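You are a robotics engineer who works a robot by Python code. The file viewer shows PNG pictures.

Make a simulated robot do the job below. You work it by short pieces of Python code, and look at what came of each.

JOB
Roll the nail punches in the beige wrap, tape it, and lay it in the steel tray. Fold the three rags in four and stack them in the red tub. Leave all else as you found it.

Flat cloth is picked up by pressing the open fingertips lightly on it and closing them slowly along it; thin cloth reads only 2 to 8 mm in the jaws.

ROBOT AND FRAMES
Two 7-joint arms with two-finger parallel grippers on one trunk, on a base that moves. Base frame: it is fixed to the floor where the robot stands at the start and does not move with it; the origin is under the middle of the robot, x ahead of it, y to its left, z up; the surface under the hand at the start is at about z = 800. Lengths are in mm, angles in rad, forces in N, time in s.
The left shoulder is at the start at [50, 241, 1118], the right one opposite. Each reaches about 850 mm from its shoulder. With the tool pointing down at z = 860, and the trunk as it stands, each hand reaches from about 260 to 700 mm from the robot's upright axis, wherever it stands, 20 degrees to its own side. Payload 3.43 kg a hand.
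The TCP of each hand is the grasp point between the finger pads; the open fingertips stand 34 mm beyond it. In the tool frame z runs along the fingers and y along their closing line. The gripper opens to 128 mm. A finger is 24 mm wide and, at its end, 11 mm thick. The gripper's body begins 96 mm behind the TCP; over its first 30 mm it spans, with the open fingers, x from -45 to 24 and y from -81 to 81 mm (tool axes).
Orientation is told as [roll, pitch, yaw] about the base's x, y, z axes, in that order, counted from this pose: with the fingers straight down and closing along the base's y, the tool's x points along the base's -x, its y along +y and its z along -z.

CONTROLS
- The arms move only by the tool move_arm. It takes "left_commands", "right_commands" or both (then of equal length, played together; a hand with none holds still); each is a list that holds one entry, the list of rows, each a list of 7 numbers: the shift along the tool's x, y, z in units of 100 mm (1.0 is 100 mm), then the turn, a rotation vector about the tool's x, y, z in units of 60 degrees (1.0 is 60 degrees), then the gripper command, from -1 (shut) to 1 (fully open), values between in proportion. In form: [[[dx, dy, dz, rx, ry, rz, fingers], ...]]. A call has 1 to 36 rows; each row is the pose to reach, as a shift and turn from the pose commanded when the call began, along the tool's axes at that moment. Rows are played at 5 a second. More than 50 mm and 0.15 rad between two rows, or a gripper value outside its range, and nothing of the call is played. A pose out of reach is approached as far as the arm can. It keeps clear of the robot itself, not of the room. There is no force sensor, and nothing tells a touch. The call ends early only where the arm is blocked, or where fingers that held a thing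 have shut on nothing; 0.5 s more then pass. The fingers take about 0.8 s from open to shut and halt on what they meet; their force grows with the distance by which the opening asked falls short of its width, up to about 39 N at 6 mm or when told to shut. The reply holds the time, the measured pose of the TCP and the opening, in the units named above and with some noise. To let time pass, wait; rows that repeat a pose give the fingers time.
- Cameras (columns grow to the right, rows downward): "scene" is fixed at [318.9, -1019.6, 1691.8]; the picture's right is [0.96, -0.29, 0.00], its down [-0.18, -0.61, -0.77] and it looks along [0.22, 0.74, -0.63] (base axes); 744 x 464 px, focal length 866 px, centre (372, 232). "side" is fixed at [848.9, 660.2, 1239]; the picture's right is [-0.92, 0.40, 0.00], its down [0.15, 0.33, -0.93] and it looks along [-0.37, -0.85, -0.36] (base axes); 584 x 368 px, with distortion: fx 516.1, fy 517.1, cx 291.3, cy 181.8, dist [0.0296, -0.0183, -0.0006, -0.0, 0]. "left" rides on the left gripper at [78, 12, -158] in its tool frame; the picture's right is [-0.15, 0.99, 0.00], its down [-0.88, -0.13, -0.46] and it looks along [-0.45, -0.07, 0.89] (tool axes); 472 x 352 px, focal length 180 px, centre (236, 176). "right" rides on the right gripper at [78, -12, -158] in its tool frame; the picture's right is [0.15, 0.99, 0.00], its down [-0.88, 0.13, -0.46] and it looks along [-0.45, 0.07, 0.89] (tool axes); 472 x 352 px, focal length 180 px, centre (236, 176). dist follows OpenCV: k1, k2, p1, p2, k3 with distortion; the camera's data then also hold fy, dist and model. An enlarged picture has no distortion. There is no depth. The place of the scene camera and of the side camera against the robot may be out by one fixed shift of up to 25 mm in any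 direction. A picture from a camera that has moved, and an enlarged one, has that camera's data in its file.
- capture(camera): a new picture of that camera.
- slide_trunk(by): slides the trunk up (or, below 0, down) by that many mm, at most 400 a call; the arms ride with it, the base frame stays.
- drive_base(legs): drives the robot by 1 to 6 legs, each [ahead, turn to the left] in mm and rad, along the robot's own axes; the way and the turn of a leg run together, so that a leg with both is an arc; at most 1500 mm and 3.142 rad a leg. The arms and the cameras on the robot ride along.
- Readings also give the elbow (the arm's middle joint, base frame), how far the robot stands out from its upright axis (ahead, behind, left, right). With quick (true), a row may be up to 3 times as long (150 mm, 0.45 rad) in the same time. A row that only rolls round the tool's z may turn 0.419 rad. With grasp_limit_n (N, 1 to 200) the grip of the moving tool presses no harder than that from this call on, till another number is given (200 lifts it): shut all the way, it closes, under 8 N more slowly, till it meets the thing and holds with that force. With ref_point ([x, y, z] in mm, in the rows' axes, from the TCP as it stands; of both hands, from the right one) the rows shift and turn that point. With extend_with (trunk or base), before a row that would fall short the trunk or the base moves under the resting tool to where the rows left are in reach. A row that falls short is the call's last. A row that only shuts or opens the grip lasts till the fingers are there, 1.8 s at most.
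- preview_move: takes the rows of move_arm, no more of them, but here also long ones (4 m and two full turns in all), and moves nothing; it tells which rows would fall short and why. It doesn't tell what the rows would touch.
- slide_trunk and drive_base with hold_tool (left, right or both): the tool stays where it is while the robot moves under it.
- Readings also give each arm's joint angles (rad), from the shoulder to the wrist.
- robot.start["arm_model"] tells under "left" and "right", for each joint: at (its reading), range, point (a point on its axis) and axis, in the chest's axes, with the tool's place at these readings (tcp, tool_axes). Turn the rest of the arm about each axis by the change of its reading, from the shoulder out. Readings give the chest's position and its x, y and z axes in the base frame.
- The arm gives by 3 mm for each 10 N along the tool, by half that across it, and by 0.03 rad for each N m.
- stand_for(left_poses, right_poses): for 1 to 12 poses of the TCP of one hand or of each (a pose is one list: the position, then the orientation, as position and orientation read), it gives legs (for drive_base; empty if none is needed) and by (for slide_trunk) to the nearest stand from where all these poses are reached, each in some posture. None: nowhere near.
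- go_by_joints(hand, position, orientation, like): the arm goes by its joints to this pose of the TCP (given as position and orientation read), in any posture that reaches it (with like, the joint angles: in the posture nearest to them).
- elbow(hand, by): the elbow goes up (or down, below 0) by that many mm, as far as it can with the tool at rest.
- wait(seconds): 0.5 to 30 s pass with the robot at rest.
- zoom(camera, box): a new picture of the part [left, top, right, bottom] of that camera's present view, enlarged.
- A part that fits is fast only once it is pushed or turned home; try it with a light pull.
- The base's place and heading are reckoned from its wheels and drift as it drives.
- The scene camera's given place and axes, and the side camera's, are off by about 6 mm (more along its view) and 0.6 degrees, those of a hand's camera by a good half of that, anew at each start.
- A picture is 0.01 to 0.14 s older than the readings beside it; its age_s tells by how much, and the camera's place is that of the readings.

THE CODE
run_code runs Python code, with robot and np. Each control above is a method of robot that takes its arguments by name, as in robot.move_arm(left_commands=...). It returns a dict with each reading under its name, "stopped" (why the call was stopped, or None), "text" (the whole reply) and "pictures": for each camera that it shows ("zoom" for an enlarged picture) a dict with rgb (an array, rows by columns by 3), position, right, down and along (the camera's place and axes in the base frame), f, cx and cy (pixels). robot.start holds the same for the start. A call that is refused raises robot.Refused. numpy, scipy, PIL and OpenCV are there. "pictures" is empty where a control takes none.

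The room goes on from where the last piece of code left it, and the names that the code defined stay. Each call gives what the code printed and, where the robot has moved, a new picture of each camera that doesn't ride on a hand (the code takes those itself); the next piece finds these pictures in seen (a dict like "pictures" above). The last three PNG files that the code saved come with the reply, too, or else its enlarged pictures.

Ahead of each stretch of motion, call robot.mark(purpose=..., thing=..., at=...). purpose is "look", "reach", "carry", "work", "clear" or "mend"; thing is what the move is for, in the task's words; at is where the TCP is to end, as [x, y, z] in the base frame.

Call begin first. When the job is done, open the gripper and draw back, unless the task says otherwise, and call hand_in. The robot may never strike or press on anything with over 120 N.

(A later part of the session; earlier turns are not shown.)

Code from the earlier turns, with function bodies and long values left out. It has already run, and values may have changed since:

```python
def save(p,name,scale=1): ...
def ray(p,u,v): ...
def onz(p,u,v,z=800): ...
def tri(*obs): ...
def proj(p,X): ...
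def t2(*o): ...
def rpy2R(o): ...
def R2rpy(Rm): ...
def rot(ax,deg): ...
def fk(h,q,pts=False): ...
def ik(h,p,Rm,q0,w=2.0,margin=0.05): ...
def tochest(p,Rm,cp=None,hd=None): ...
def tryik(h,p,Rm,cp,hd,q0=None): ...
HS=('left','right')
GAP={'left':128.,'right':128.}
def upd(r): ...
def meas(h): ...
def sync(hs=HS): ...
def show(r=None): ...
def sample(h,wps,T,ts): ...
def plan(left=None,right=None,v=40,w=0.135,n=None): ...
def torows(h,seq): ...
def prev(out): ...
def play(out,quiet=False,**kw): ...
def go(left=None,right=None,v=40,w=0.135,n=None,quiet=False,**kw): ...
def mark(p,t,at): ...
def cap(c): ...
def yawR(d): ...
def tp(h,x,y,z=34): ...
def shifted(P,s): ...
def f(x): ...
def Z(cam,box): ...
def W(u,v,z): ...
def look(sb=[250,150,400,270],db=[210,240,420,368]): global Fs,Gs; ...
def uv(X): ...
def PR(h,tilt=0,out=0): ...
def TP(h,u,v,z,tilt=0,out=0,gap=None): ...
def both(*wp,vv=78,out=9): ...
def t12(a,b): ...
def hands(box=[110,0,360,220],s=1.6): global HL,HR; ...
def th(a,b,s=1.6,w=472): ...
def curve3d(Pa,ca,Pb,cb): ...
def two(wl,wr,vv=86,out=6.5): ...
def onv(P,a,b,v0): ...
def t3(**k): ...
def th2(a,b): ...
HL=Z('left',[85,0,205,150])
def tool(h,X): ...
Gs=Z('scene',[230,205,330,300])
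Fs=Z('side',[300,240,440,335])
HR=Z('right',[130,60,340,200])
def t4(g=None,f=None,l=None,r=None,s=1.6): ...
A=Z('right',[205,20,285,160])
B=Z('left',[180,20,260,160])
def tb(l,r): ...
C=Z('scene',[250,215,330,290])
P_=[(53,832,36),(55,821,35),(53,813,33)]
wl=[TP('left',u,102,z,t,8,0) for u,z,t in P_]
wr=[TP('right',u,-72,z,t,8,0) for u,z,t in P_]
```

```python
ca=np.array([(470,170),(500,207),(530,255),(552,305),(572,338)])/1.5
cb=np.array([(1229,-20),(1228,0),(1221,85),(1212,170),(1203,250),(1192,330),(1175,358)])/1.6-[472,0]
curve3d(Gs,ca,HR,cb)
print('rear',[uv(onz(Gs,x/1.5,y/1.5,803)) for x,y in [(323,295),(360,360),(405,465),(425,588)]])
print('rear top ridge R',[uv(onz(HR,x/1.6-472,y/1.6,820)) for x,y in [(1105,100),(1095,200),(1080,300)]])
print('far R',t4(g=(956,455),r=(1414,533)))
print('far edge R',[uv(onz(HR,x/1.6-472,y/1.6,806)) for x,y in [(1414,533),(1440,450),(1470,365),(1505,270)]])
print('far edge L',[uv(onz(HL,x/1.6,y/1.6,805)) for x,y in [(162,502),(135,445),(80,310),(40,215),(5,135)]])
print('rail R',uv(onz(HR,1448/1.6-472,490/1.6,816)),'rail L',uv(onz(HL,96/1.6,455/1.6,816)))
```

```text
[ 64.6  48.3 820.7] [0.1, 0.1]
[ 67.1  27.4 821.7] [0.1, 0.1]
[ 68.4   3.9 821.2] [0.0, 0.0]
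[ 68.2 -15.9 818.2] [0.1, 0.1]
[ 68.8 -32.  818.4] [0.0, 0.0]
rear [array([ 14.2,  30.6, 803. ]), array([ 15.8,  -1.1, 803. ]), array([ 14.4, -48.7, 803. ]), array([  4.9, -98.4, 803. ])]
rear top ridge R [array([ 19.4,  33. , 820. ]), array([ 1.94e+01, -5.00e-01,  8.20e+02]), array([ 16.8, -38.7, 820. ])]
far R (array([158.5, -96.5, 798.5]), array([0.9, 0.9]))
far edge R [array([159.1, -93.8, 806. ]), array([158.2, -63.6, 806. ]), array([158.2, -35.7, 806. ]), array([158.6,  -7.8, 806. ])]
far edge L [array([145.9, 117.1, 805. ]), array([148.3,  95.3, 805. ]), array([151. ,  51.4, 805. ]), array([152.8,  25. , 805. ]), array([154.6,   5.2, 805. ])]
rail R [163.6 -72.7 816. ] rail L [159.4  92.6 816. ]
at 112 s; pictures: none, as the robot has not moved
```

```python
wl=[TP('left',54,102,814,33,8,14),TP('left',70,103,816,30,8,14),TP('left',105,105,836,14,7,18),TP('left',137,106,826,0,5,18)]
wr=[TP('right',54,-72,814,33,8,14),TP('right',70,-74,816,30,8,14),TP('right',110,-84,836,14,7,18),TP('right',148,-90,826,0,5,18)]
out=plan(left=wl,right=wr,v=[10,10,20,16],n=[3,2,2,2])
r=robot.preview_move(**{h+'_commands':[torows(h,s)] for h,s in out.items()});print(len(out['left']),r['text'][:300])
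if 'every row' in r['text']:
    mark('reach','beige wrap',wr[-1][0]);play(out)
    look([230,170,400,300],[260,250,430,368]);hands([130,20,330,220],1.6)
```

```text
10 every row is in reach
left [576.5 175.6 858.8] [ 0.3  4.8 95. ] gap 18.0 err [ 0.9 -0.  -1.1] [ 0.2  0.3 -0.2] q [ 1.89  0.53 -2.09  1.66 -1.26  1.14 -0.58]
right [605.6 -24.2 860.4] [ -0.4   4.9 -85.1] gap 18.0 err [0.8 0.3 0.5] [-0.2  0.4 -0.2] q [ 1.95  0.27 -2.19  1.5  -1.07  1.05 -0.6 ]
t 114.6 base [105.3, 7.0, 0.075] chest [106.3, 4.0, 1118.0]
at 115 s; pictures: scene, side, z1.png, z2.png, z3.png
```

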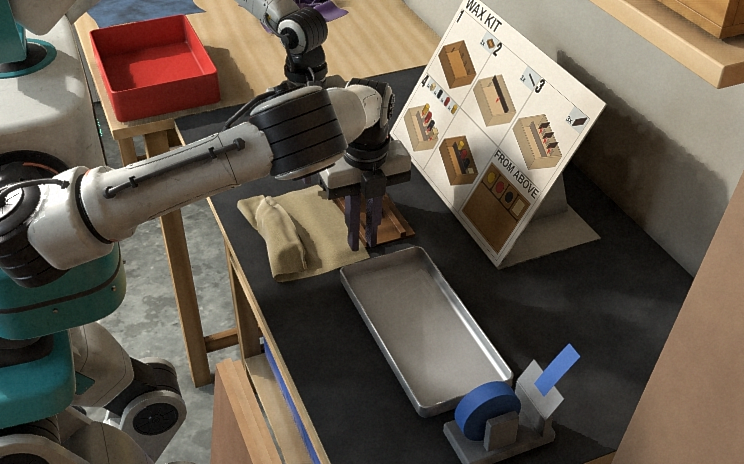

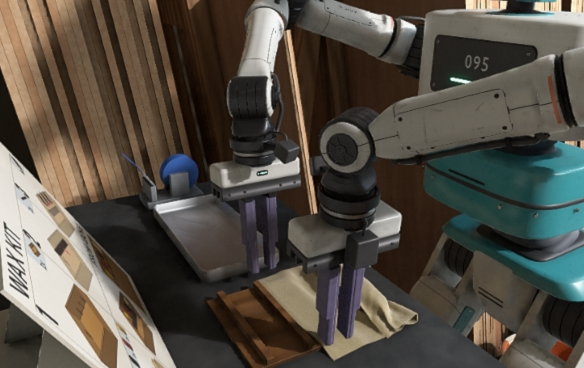

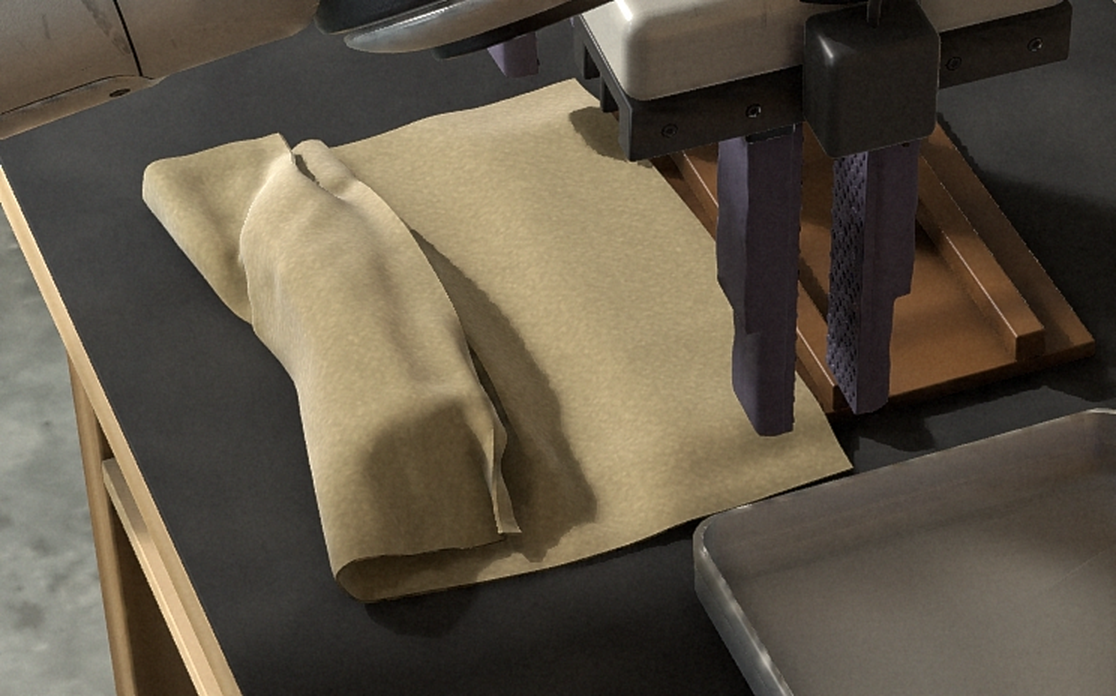

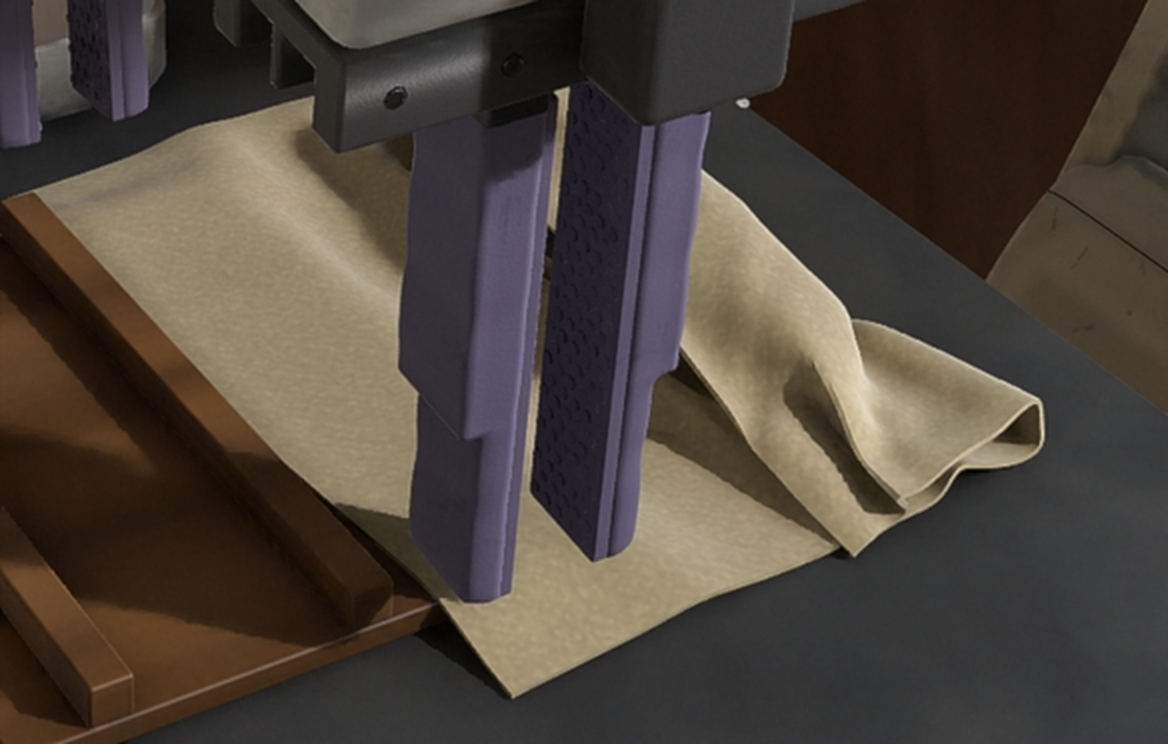

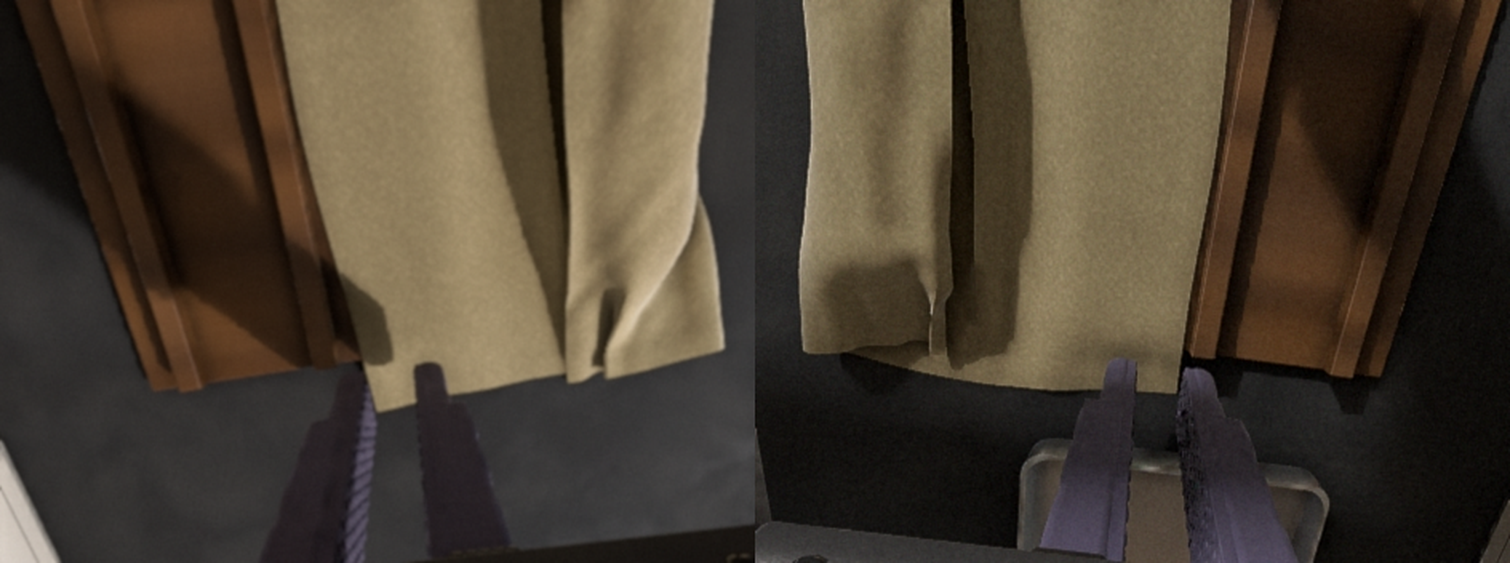

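```python
print('far L corner',t4(f=(513,697),l=(381,412),g=(575,79)))
print('far R corner',t4(g=(852,468),r=(1177,393)))
print('edge at board end L',t4(f=(440,600),l=(362,360)))
print('rail end L top near',t4(f=(392,580),l=(332,364)))
print('rail end R',uv(onz(HR,1196/1.6-472,355/1.6,816)),uv(onz(HR,1217/1.6-472,358/1.6,816)))
print('edge R',[uv(onz(HR,x/1.6-472,y/1.6,804)) for x,y in [(1177,393),(1183,350),(1190,300)]])
print('side edge R',[uv(onz(HR,x/1.6-472,y/1.6,802)) for x,y in [(1140,391),(1060,391),(980,384)]])
print('side edge L',[uv(onz(HL,x/1.6,y/1.6,802)) for x,y in [(415,403),(470,390),(560,373)]])
print('tray rim',uv(onz(HR,1100/1.6-472,442/1.6,822)),uv(onz(HR,1250/1.6-472,461/1.6,822)))
print('flap L corner',t4(f=(853,557),l=(568,382)),'flap R',t4(g=(520,532),r=(945,355)))
for h in HS: print(h,uv(tp(h,0,9)),uv(tp(h,0,-9)))
```

```text
far L corner (array([147.3, 120.6, 799.6]), array([0.6, 1.1, 1.6]))
far R corner (array([161.4, -95.2, 798.9]), array([1.1, 1.1]))
edge at board end L (array([149.7,  94.3, 805.9]), array([0., 0.]))
rail end L top near (array([161.1,  92.6, 814.2]), array([0.6, 0.6]))
rail end R [165.9 -73.1 816. ] [174.8 -73.1 816. ]
edge R [array([162., -94., 804.]), array([161.4, -74.2, 804. ]), array([160.7, -52.8, 804. ])]
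side edge R [array([145.3, -96.1, 802. ]), array([ 109.1, -101.2,  802. ]), array([  72.9, -103. ,  802. ])]
side edge L [array([129.5, 118.4, 802. ]), array([104., 116., 802.]), array([ 63.5, 114. , 802. ])]
tray rim [ 130.6 -115.3  822. ] [ 197.  -115.1  822. ]
flap L corner (array([ 59.9, 119.2, 800.1]), array([0.4, 0.4])) flap R (array([ 57.8, -91.1, 804. ]), array([0.3, 0.3]))
left [128.8 106.  825. ] [146.8 106.  824.9]
right [157.6 -89.9 826.5] [139.6 -89.8 826.6]
at 115 s; pictures: none, as the robot has not moved
```

```python
def pl(du,z,g): return TP('left',136+du,107.5,z+0.8,0,3.5,g)
def pr(du,z,g): return TP('right',147.5+du,-90.5,z,0,3.5,g)
mark('reach','beige wrap',pr(0,799.8,18)[0])
S=[(0,808,18),(0,799.8,18)]
go(left=[pl(*s) for s in S],right=[pr(*s) for s in S],v=9,n=[2,2])
S=[(-3,799.8,12),(-8,799.8,0),(-8,799.8,0)]
go(left=[pl(*s) for s in S],right=[pr(*s) for s in S],n=[1,1,1],grasp_limit_n=25)
look([300,170,400,290],[280,280,380,368]);hands([170,90,290,200],1.6)
```

```text
left [574.7 176.6 836.1] [ 0.3  3.4 95.1] gap 18.0 err [0.2 0.4 1.6] [ 0.1  0.3 -0.1] q [ 1.85  0.51 -2.11  1.65 -1.3   1.12 -0.55]
right [604.7 -24.1 838. ] [ -0.1   3.5 -84.7] gap 18.0 err [0.4 0.  4.3] [-0.   0.1  0.1] q [ 1.91  0.24 -2.21  1.48 -1.11  1.03 -0.58]
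t 115.8 base [105.3, 7.0, 0.075] chest [105.5, 3.8, 1118.2]
left [568.  175.9 835.8] [-0.1  3.3 95.2] gap 2.2 err [1.5 0.5 1.3] [ 0.2 -0.1  0. ] q [ 1.86  0.52 -2.12  1.69 -1.32  1.11 -0.52]
right [597.2 -24.7 835.8] [ -0.1   3.8 -84.8] gap 1.1 err [0.9 0.2 2.1] [0.3 0.1 0. ] q [ 1.92  0.25 -2.23  1.53 -1.1   1.   -0.56]
t 116.6 base [105.3, 7.0, 0.075] chest [106.0, 3.9, 1118.0]
at 117 s; pictures: scene, side, z1.png, z2.png, z3.png
```

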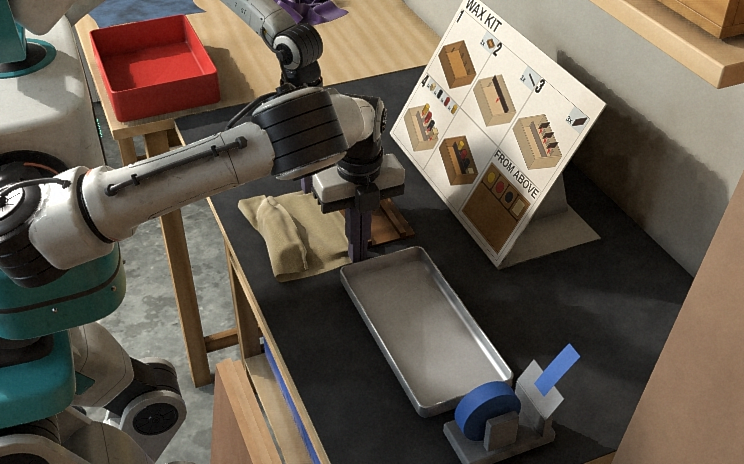

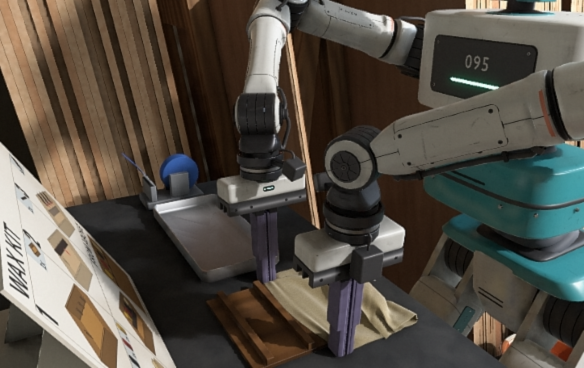

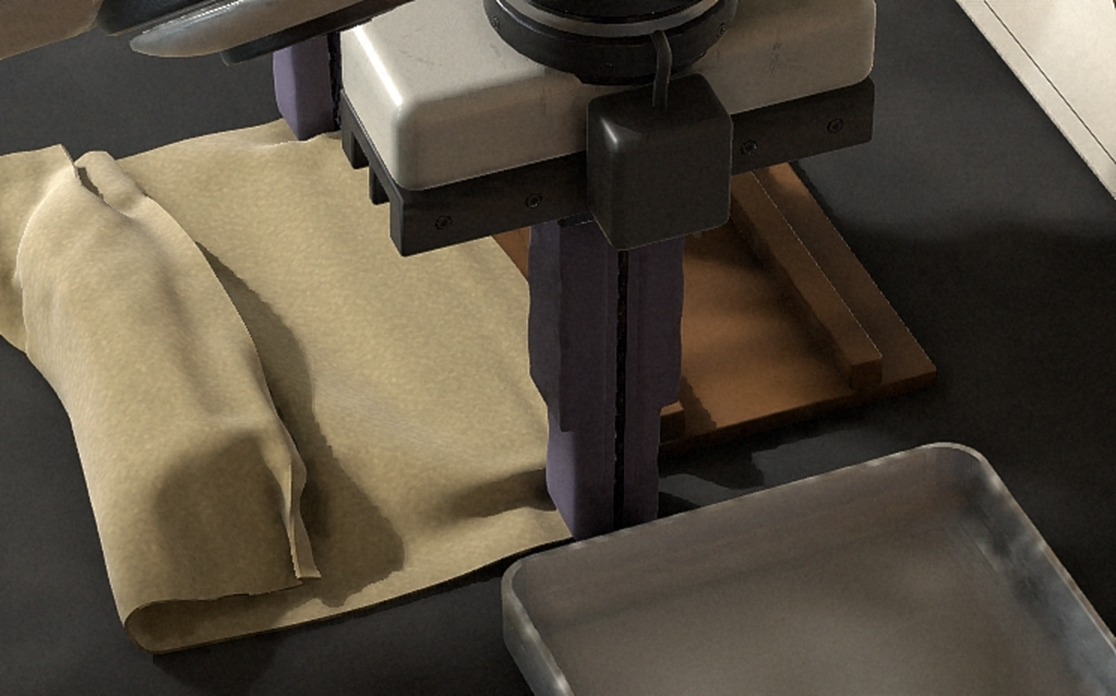

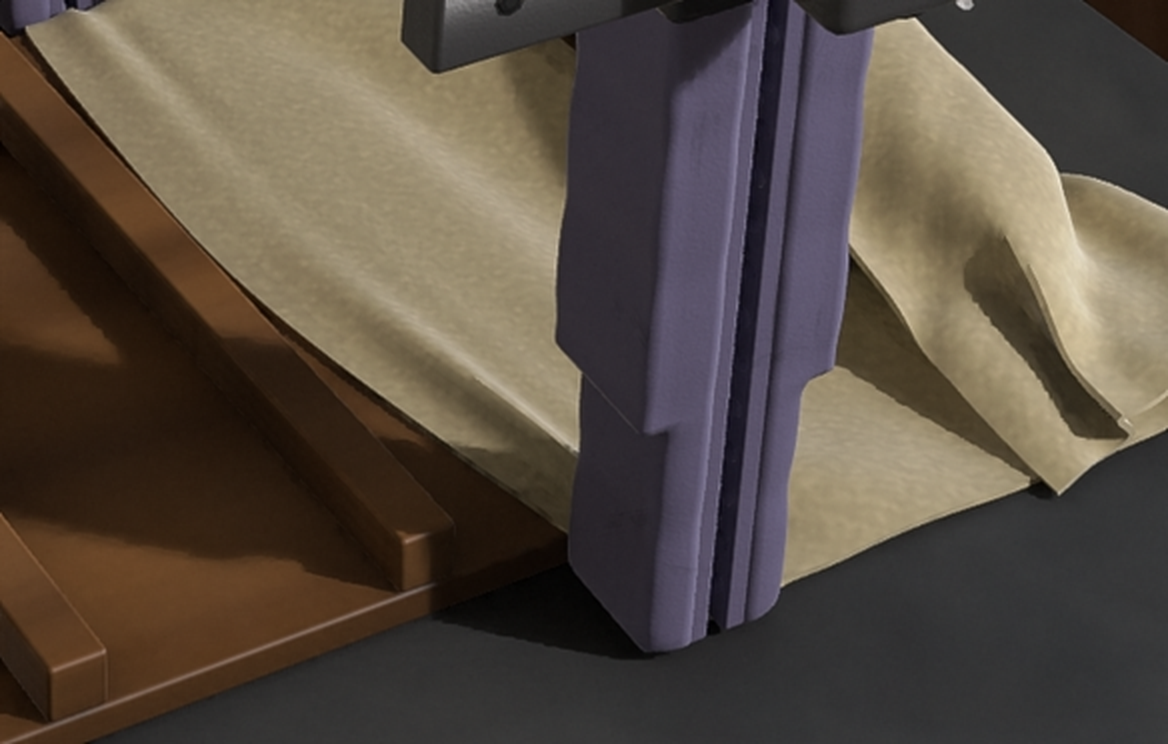

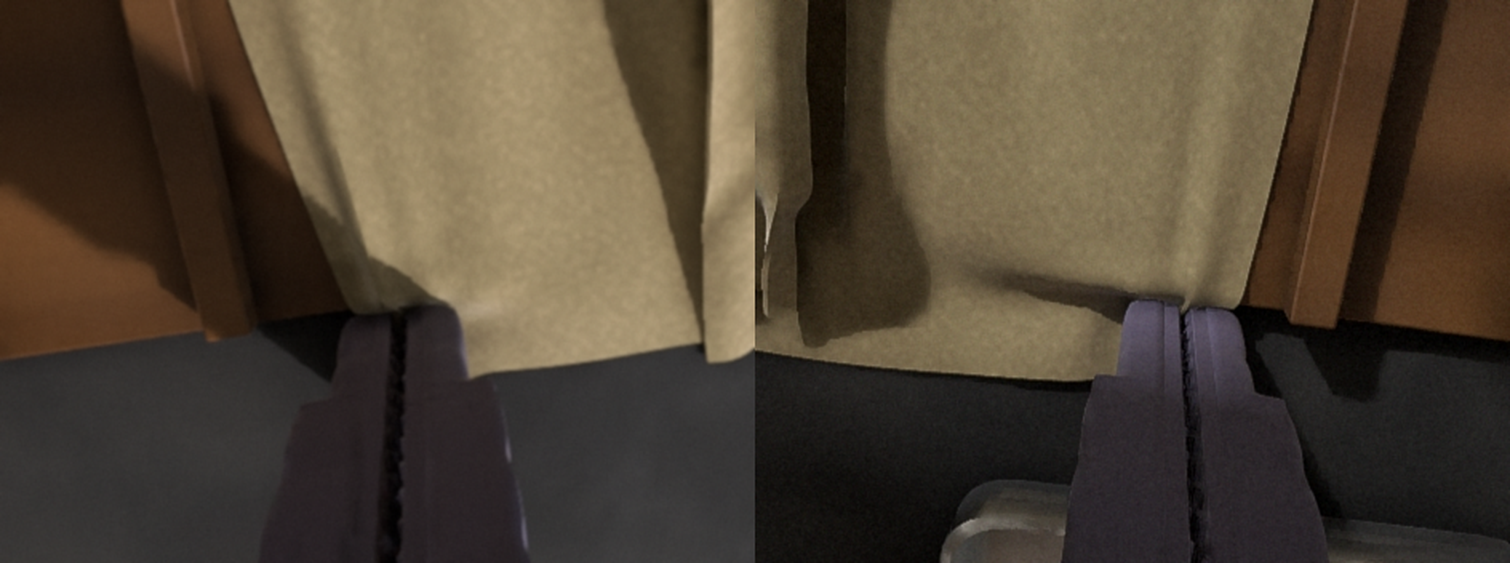

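```python
wl=[TP('left',127,107,812,0,4,0),TP('left',122,106,826,-5,4.5,0)]
wr=[TP('right',138,-90,812,0,4,0),TP('right',131,-89,826,-5,4.5,0)]
mark('work','beige wrap',wr[-1][0]);go(left=wl,right=wr,v=8)
look([300,170,400,290],[280,250,400,368]);hands([170,90,290,200],1.6)
```

```text
STOPPED: stopped in row 3 (right hand): the held thing left the tool; the commanded pose is now the measured one
left [564.8 175.1 847.1] [-0.4  4.  95.1] gap 1.8 err [  7.1   1.4 -12.7] [ 0.1  4.6 -0. ] q [ 1.88  0.54 -2.1   1.72 -1.31  1.11 -0.51]
right [593.6 -24.4 848.7] [  0.6   4.1 -84.7] gap 0.0 err [  8.8   0.6 -11.1] [-0.8  4.4  0.1] q [ 1.96  0.26 -2.22  1.56 -1.1   1.   -0.54]
t 117.4 base [105.3, 7.0, 0.075] chest [106.1, 4.0, 1118.0]
t: 117.4
left_position: [564.8, 175.1, 847.1]
left_orientation: [-0.007, 0.07, 1.66]
left_finger_gap: 1.8
left_joint angles: [1.883, 0.539, -2.103, 1.716, -1.311, 1.114, -0.513]
left_elbow: [391.0, 412.0, 1193.1]
right_position: [593.6, -24.4, 848.7]
right_orientation: [0.01, 0.072, -1.478]
right_finger_gap: 0.0
right_joint angles: [1.958, 0.264, -2.225, 1.564, -1.105, 1.0, -0.543]
right_elbow: [464.0, -276.0, 1221.0]
left joints allow a turn about the tool's z of: [2.443, -3.665]
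right joints allow a turn about the tool's z of: [3.665, -2.443]
trunk travel left (down, up): [-289.0, 112.0]
robot x, y, heading: [105.3, 7.0, 0.075]
stands out: [550.0, 280.0, 460.0, 380.0]
chest position: [106.1, 4.0, 1118.0]
chest axes: [[0.997, 0.0768, 0.0004], [-0.0768, 0.997, 0.0], [-0.0004, 0.0, 1.0]]
stopped in row 3 (right hand): the held thing left the tool; the commanded pose is now the measured one
Traceback (most recent call last):
  File "code84", line 3, in <module>
    mark('work','beige wrap',wr[-1][0]);go(left=wl,right=wr,v=8)
                                        ~~^^^^^^^^^^^^^^^^^^^^^^
  File "code10", line 63, in go
    def go(left=None,right=None,v=40,w=0.135,n=None,quiet=False,**kw): return play(plan(left,right,v,w,n),quiet,**kw)
                                                                              ~~~~^^^^^^^^^^^^^^^^^^^^^^^^^^^^^^^^^^^
  File "code10", line 60, in play
    show(r);print(r['text'][:1200]);sync(list(out));raise Exception('stopped or short')
                                                    ^^^^^^^^^^^^^^^^^^^^^^^^^^^^^^^^^^^
Exception: stopped or short
at 117 s; pictures: scene, side
```

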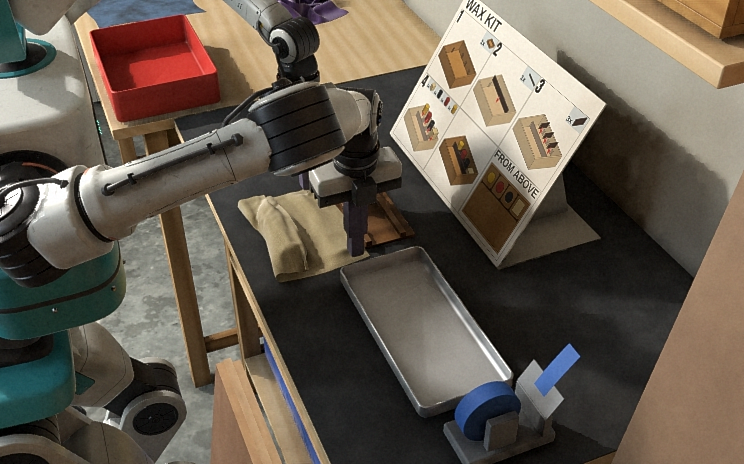

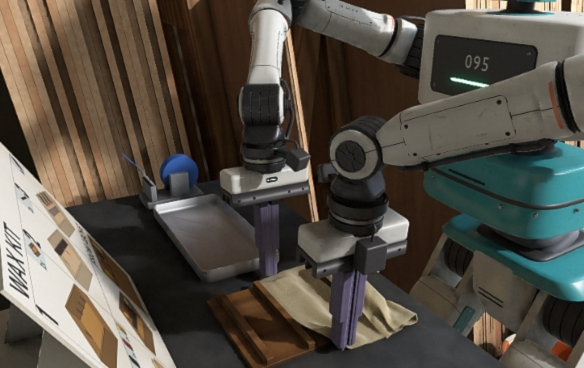

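```python
print(GAP)
look([320,220,390,280],[220,250,370,368]);hands([190,110,280,190],1.6)
for h in HS: print(h,uv(tp(h,0,0)))
```

```text
{'left': 0.0, 'right': 0.0}
left [126.5 107.  813.2]
right [137.2 -89.4 814.8]
at 117 s; pictures: z1.png, z2.png, z3.png
```

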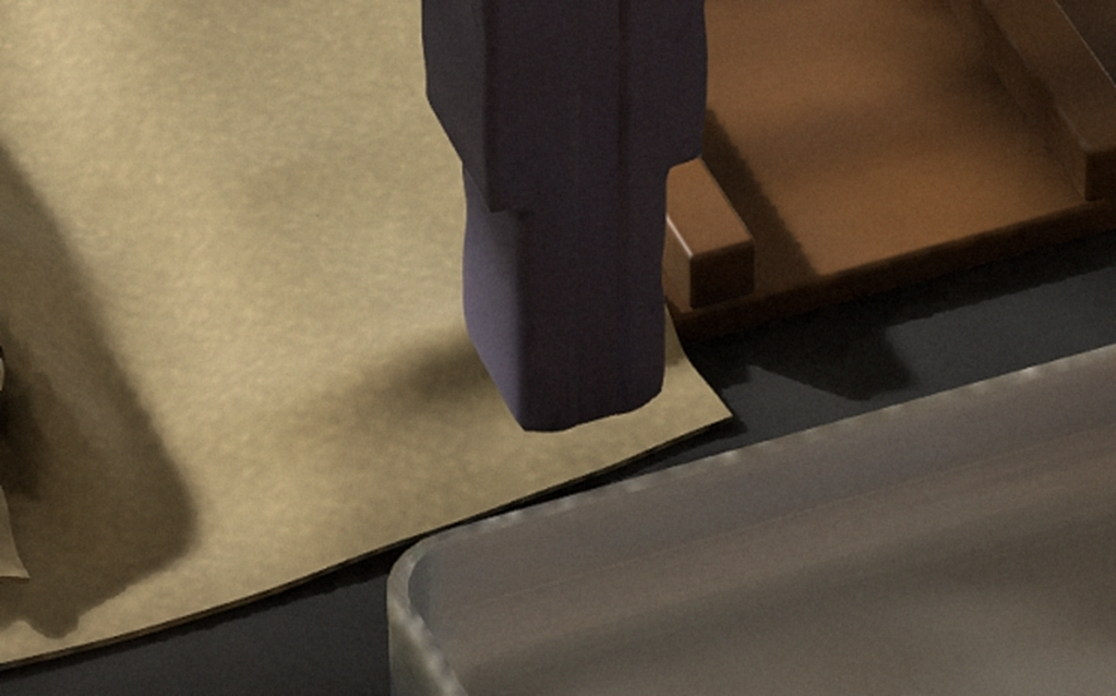

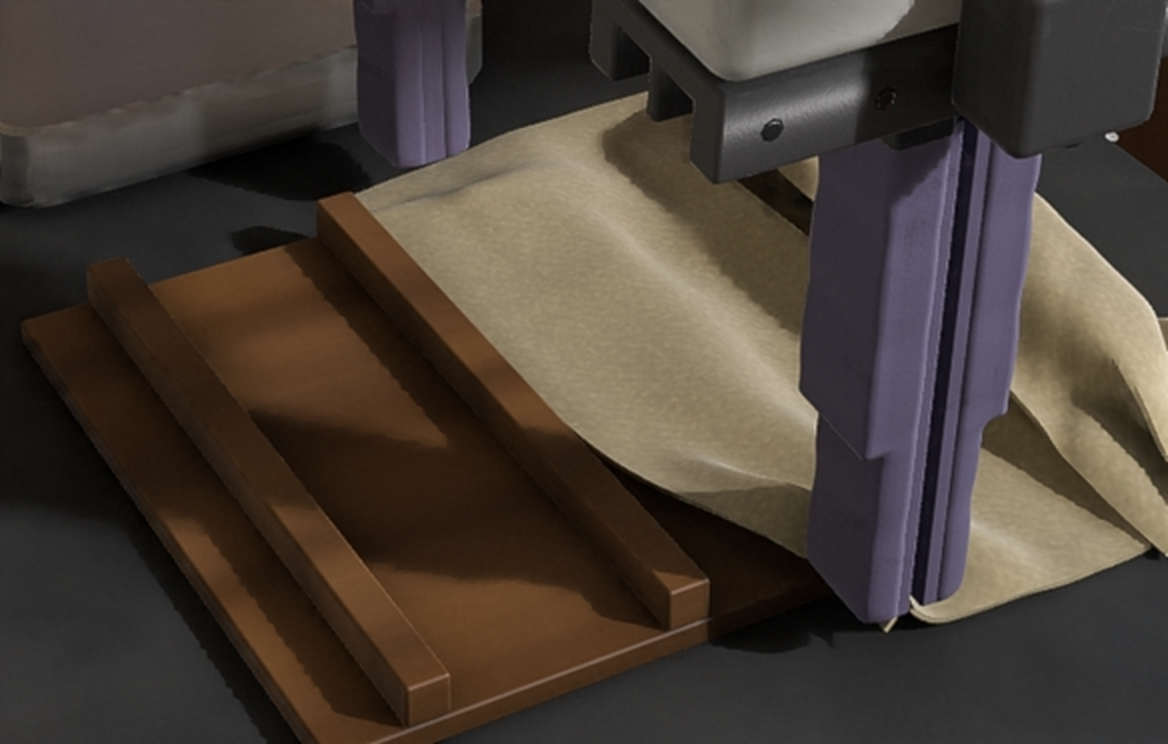

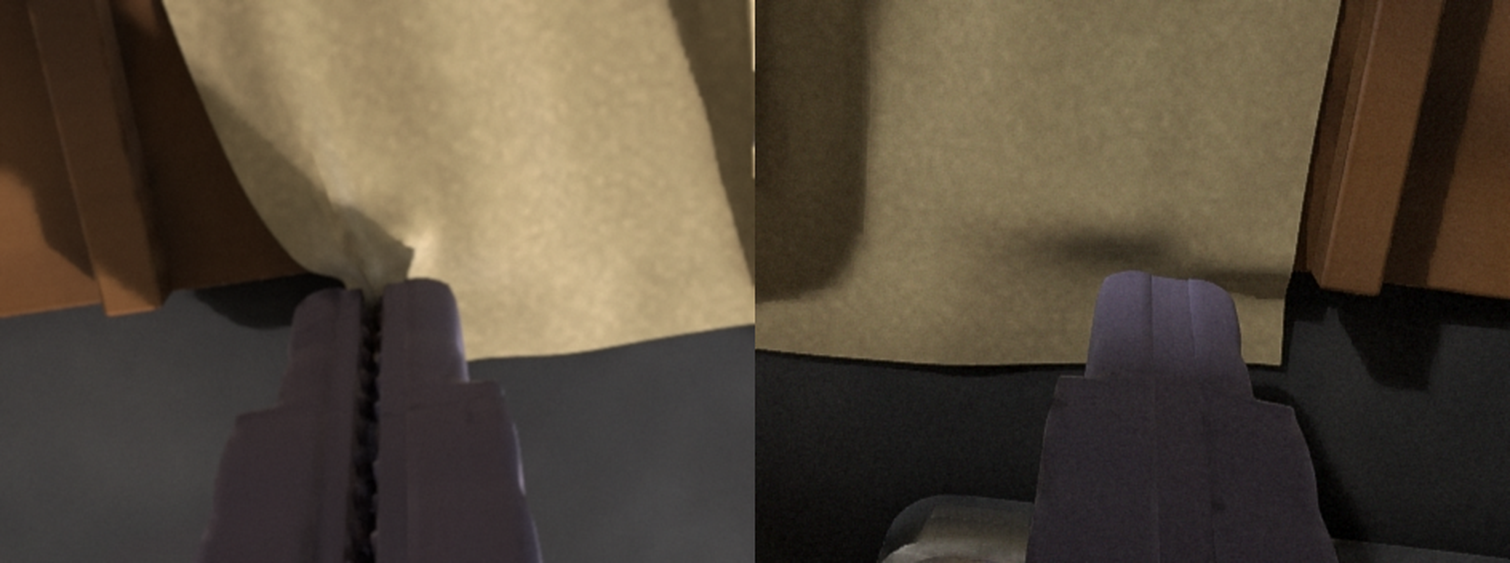

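```python
wl=[TP('left',117,106,838,-6,5,0),TP('left',94,105,862,-14,7,0)]
wr=[TP('right',138,-86,836,0,5,28),TP('right',136,-80,850,-5,7,28)]
mark('mend','beige wrap',wr[-1][0]);go(left=wl,right=wr,v=10)
look([260,190,400,290],[220,230,400,368]);hands([130,20,330,220],1.6)
```

```text
left [525.2 170.7 894.4] [-14.    6.7  93.3] gap 1.8 err [ 0.6 -0.5 -0.3] [ 0.1  0.1 -0.2] q [ 2.06  0.69 -2.12  2.12 -1.58  1.02 -0.19]
right [589.7 -17.6 883.4] [  5.    6.9 -84.3] gap 28.1 err [ 0.6 -0.6 -0.2] [-0.1  0.  -0.1] q [ 2.05  0.31 -2.2   1.68 -1.14  0.95 -0.47]
t 119.3 base [105.3, 6.9, 0.075] chest [106.6, 3.9, 1118.1]
at 120 s; pictures: scene, side, z1.png, z2.png, z3.png
```

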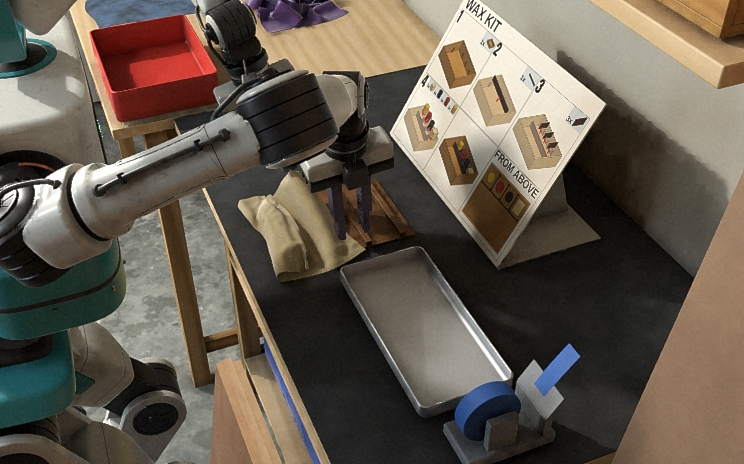

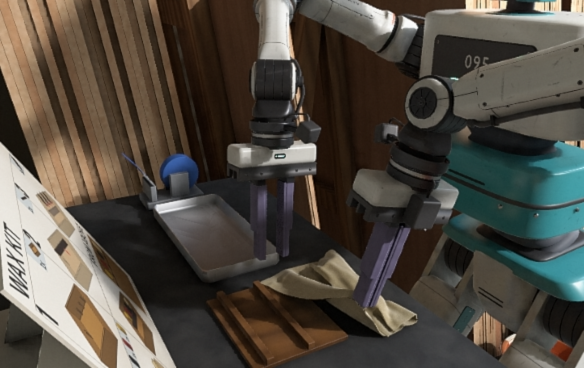

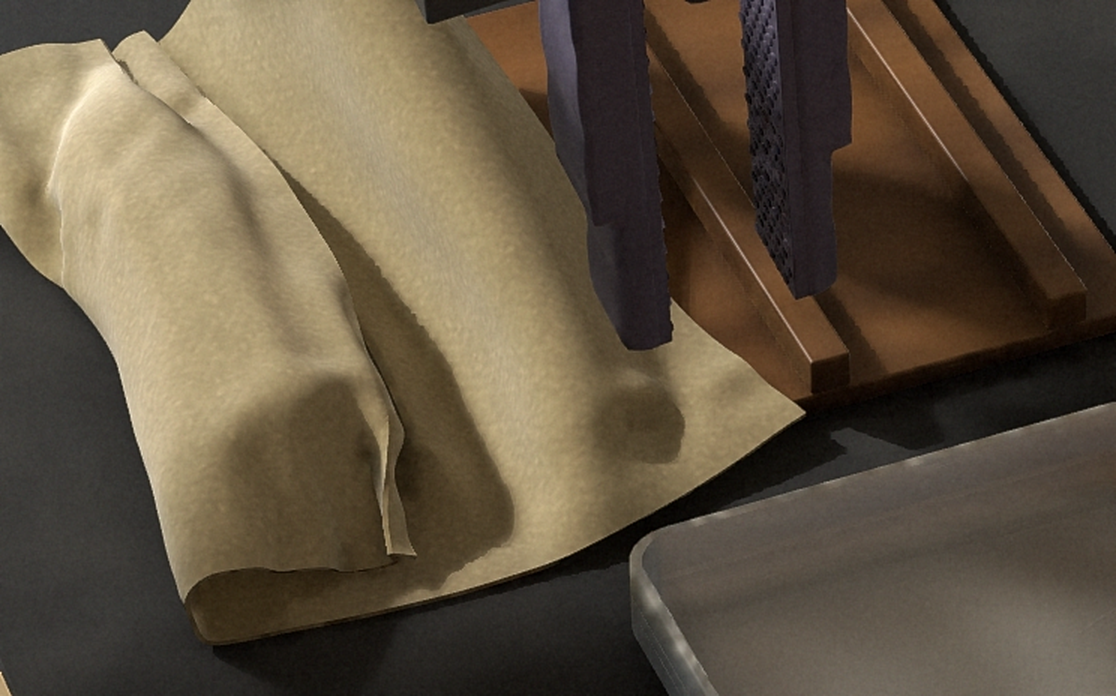

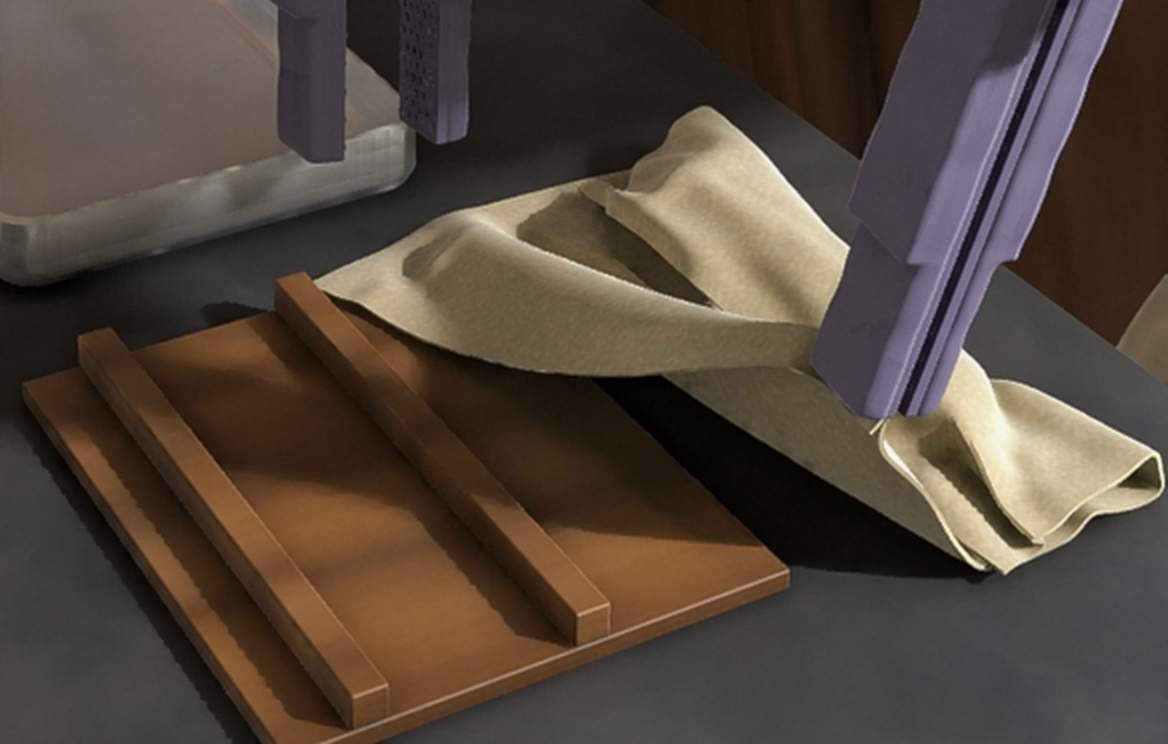

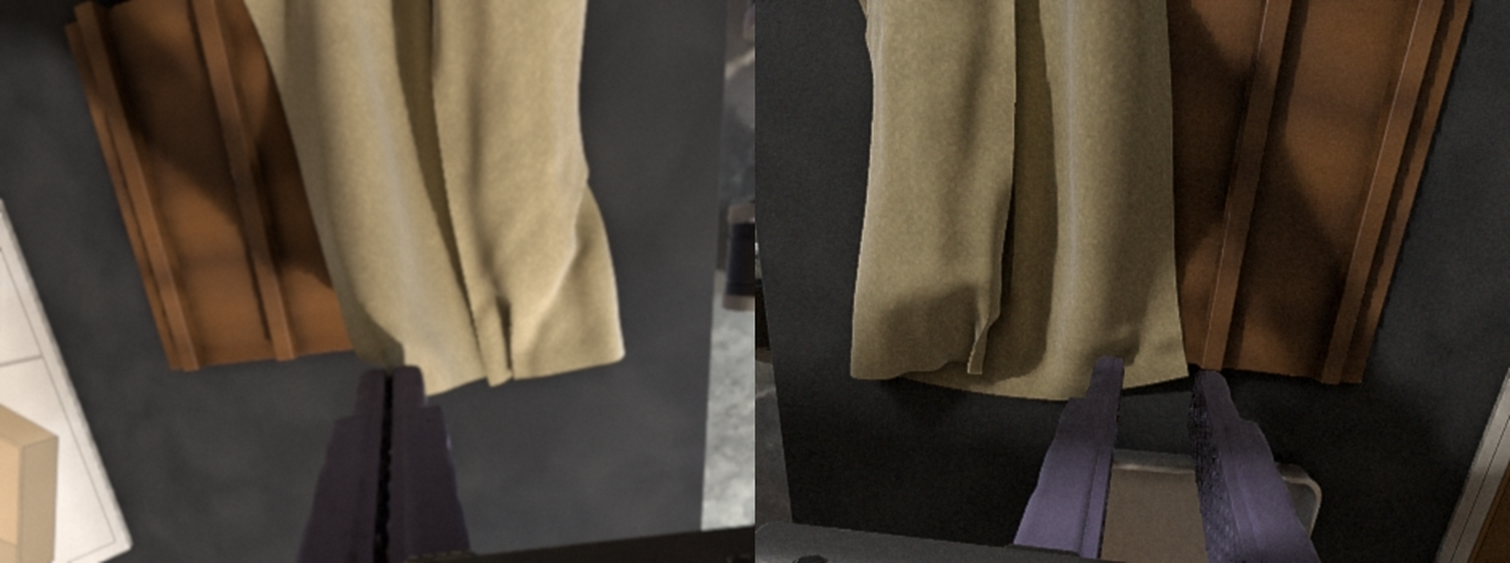

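```python
ca=np.array([(1186,375),(1183,345),(1179,310),(1174,250),(1172,200),(1171,150),(1168,50)])/1.6-[472,0]
cb=np.array([(305,275),(315,282),(345,300),(400,330),(450,352),(500,367),(560,376),(660,374),(780,365)])/2
curve3d(HR,ca,Fs,cb)
print(t4(g=(805,412),r=(1186,375)))
print('rail near face',uv(onz(HR,1206/1.6-472,365/1.6,816)),uv(onz(HR,1222/1.6-472,230/1.6,816)))
ca=np.array([(1068,330),(1070,250),(1070,150)])/1.6-[472,0]
cb=np.array([(440,205),(470,215),(520,240),(600,272),(700,305),(790,322)])/2
curve3d(HR,ca,Fs,cb)
```

```text
[158.3 -79.2 810. ] [0.0, 0.0]
[154.3 -65.1 809.7] [0.0, 0.0]
[149.8 -49.2 810. ] [0.0, 0.0]
[142.8 -23.8 812.5] [0.1, 0.1]
[138.1  -4.7 817.2] [0.1, 0.1]
[134.   12.1 823.5] [0.1, 0.1]
[126.3  40.  836.7] [0.1, 0.1]
(array([159. , -80.2, 804.9]), array([0.4, 0.4]))
rail near face [165.6 -72.  816. ] [161.6 -12.9 816. ]
[100.2 -64.  816. ] [0.1, 0.1]
[ 98.5 -30.2 824.6] [0.1, 0.1]
[ 95.7   4.2 834.1] [0.0, 0.0]
at 120 s; pictures: none, as the robot has not moved
```

```python
def pr(du,z,g): return TP('right',133.5+du,-59,z,0,6,g)
mark('mend','beige wrap',pr(0,806,26)[0])
go(right=[pr(0,820,26),pr(0,805.8,26)],v=[16,7])
go(right=[pr(-2,805.8,21),pr(-4,805.8,16.5),pr(-6,805.8,12),pr(-10,805.8,0),pr(-10,805.8,0)],n=[1,1,1,1,1],grasp_limit_n=25)
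look([260,190,400,290],[220,230,400,368]);hands([130,20,330,220],1.6)
```

```text
left [524.3 170.7 894.7] [-14.    6.7  93.3] gap 1.8 err [-0.3 -0.5 -0. ] [ 0.1  0.1 -0.2] q [ 2.06  0.69 -2.12  2.12 -1.58  1.03 -0.19]
right [588.5   5.  842.3] [  0.2   5.7 -84.8] gap 25.2 err [0.9 0.5 2.7] [-0.2 -0.3 -0. ] q [ 1.92  0.21 -2.19  1.52 -1.1   0.99 -0.51]
t 121.8 base [105.3, 7.0, 0.075] chest [106.0, 3.9, 1118.1]
left [524.3 170.7 894.8] [-14.    6.7  93.3] gap 1.8 err [-0.3 -0.5  0.1] [ 0.1  0.1 -0.2] q [ 2.06  0.69 -2.12  2.12 -1.58  1.03 -0.19]
right [579.    4.2 842.4] [  0.3   6.2 -84.8] gap 2.2 err [1.3 0.6 2.8] [ 0.2 -0.3 -0. ] q [ 1.93  0.23 -2.19  1.57 -1.12  0.97 -0.48]
t 123.0 base [105.3, 7.0, 0.075] chest [106.1, 4.0, 1118.1]
at 123 s; pictures: scene, side, z1.png, z2.png, z3.png
```

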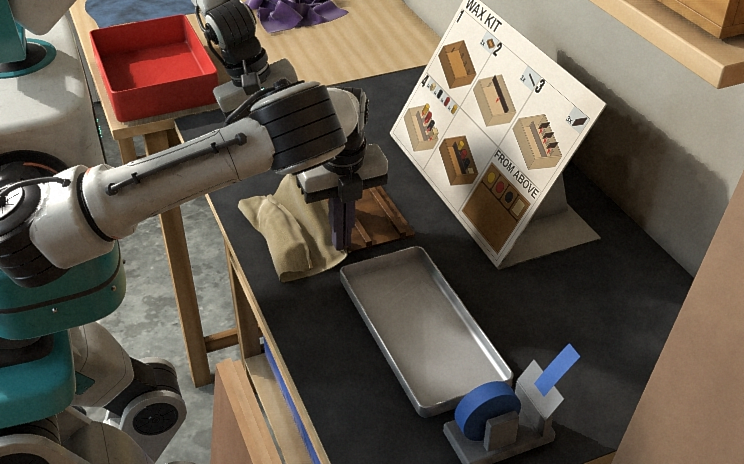

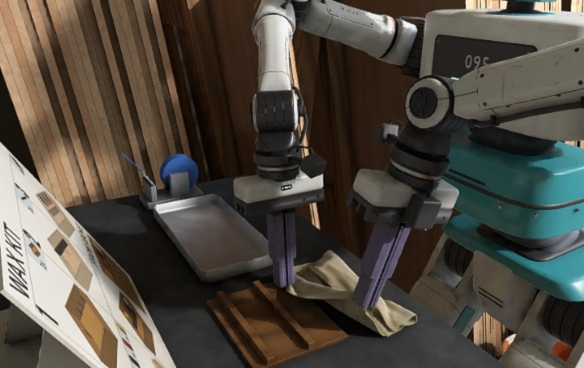

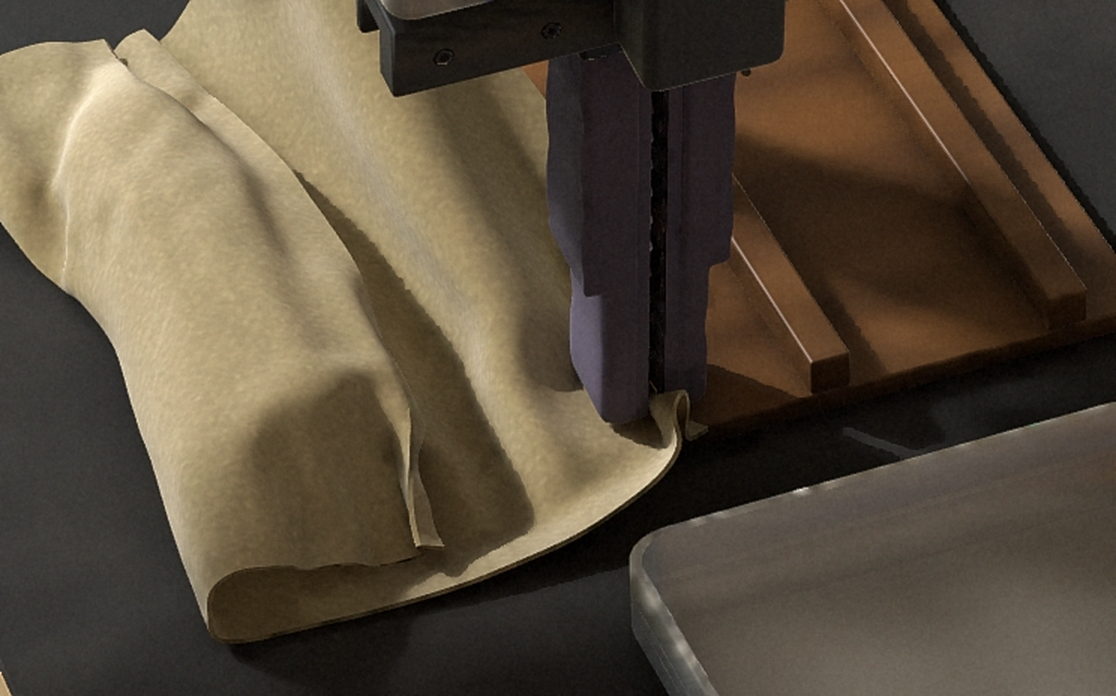

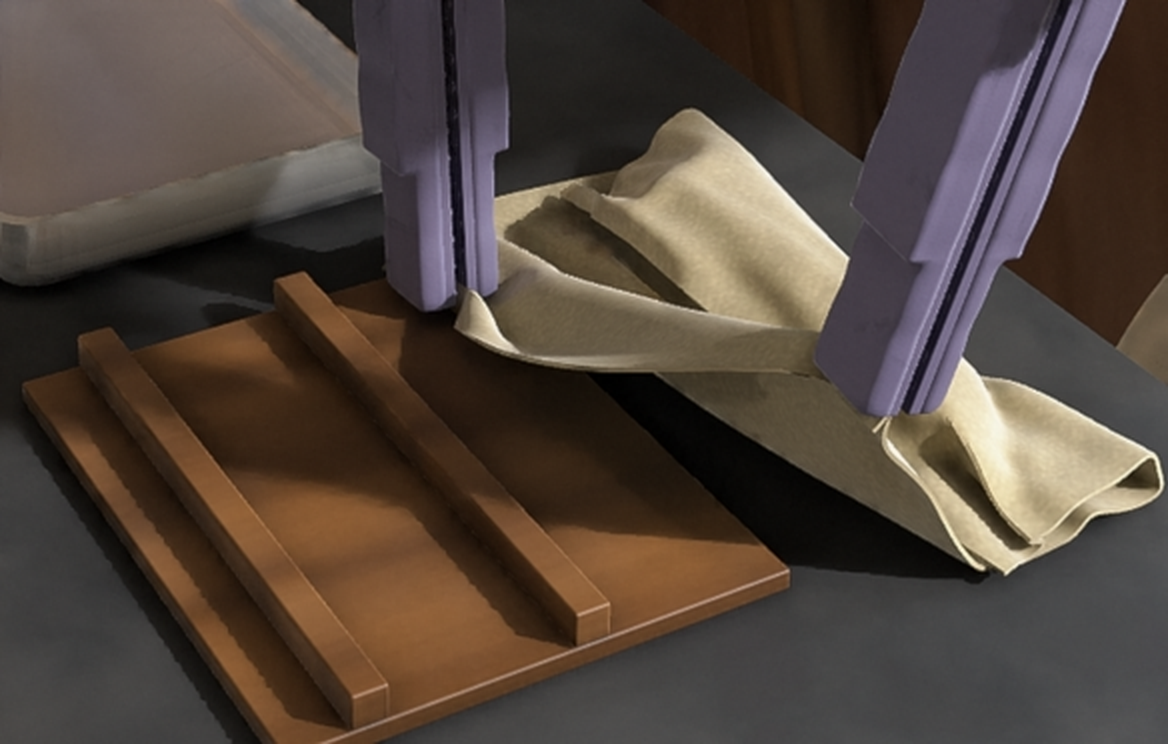

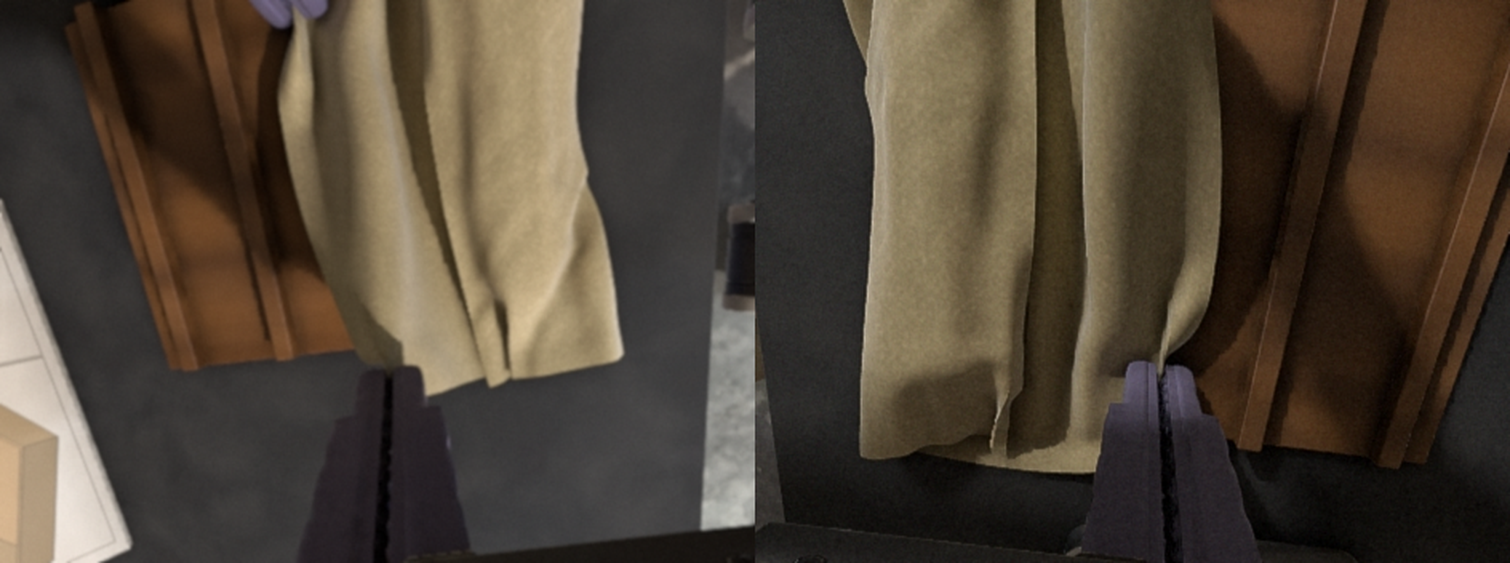

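```python
Rr=[(116,-64,834,-8,7),(90,-70,856,-17,8),(60,-72,853,-25,8),(35,-72,844,-31,8),(16,-72,838,-34,8)]
L=[(93,105,861,-15,7),(86,106,858,-17,8),(60,106,853,-25,8),(35,106,844,-31,8),(16,106,838,-34,8)]
ex=[(5,826,-35),(2,809,-35)]
wl=[TP('left',*x,0) for x in L];wr=[TP('right',*x,0) for x in Rr]
out=plan(left=wl+[TP('left',u,106,z,t,8,0) for u,z,t in ex],right=wr+[TP('right',u,-72,z,t,8,0) for u,z,t in ex],v=12,w=0.1)
r=robot.preview_move(**{h+'_commands':[torows(h,s)] for h,s in out.items()});print(len(out['left']),r['text'][:900])
```

```text
19 left hand would fall short: row 13, 14, 15, 16, 17, 18, 19 (row 13: joint 4 at its end (1 is at the shoulder); short by 13.0 mm and 0.035 rad; the last pose is in reach with the trunk moved by 100.0 mm; with extend_with the robot looks for a place from which the rows are in reach)
at 123 s; pictures: scene, side
```

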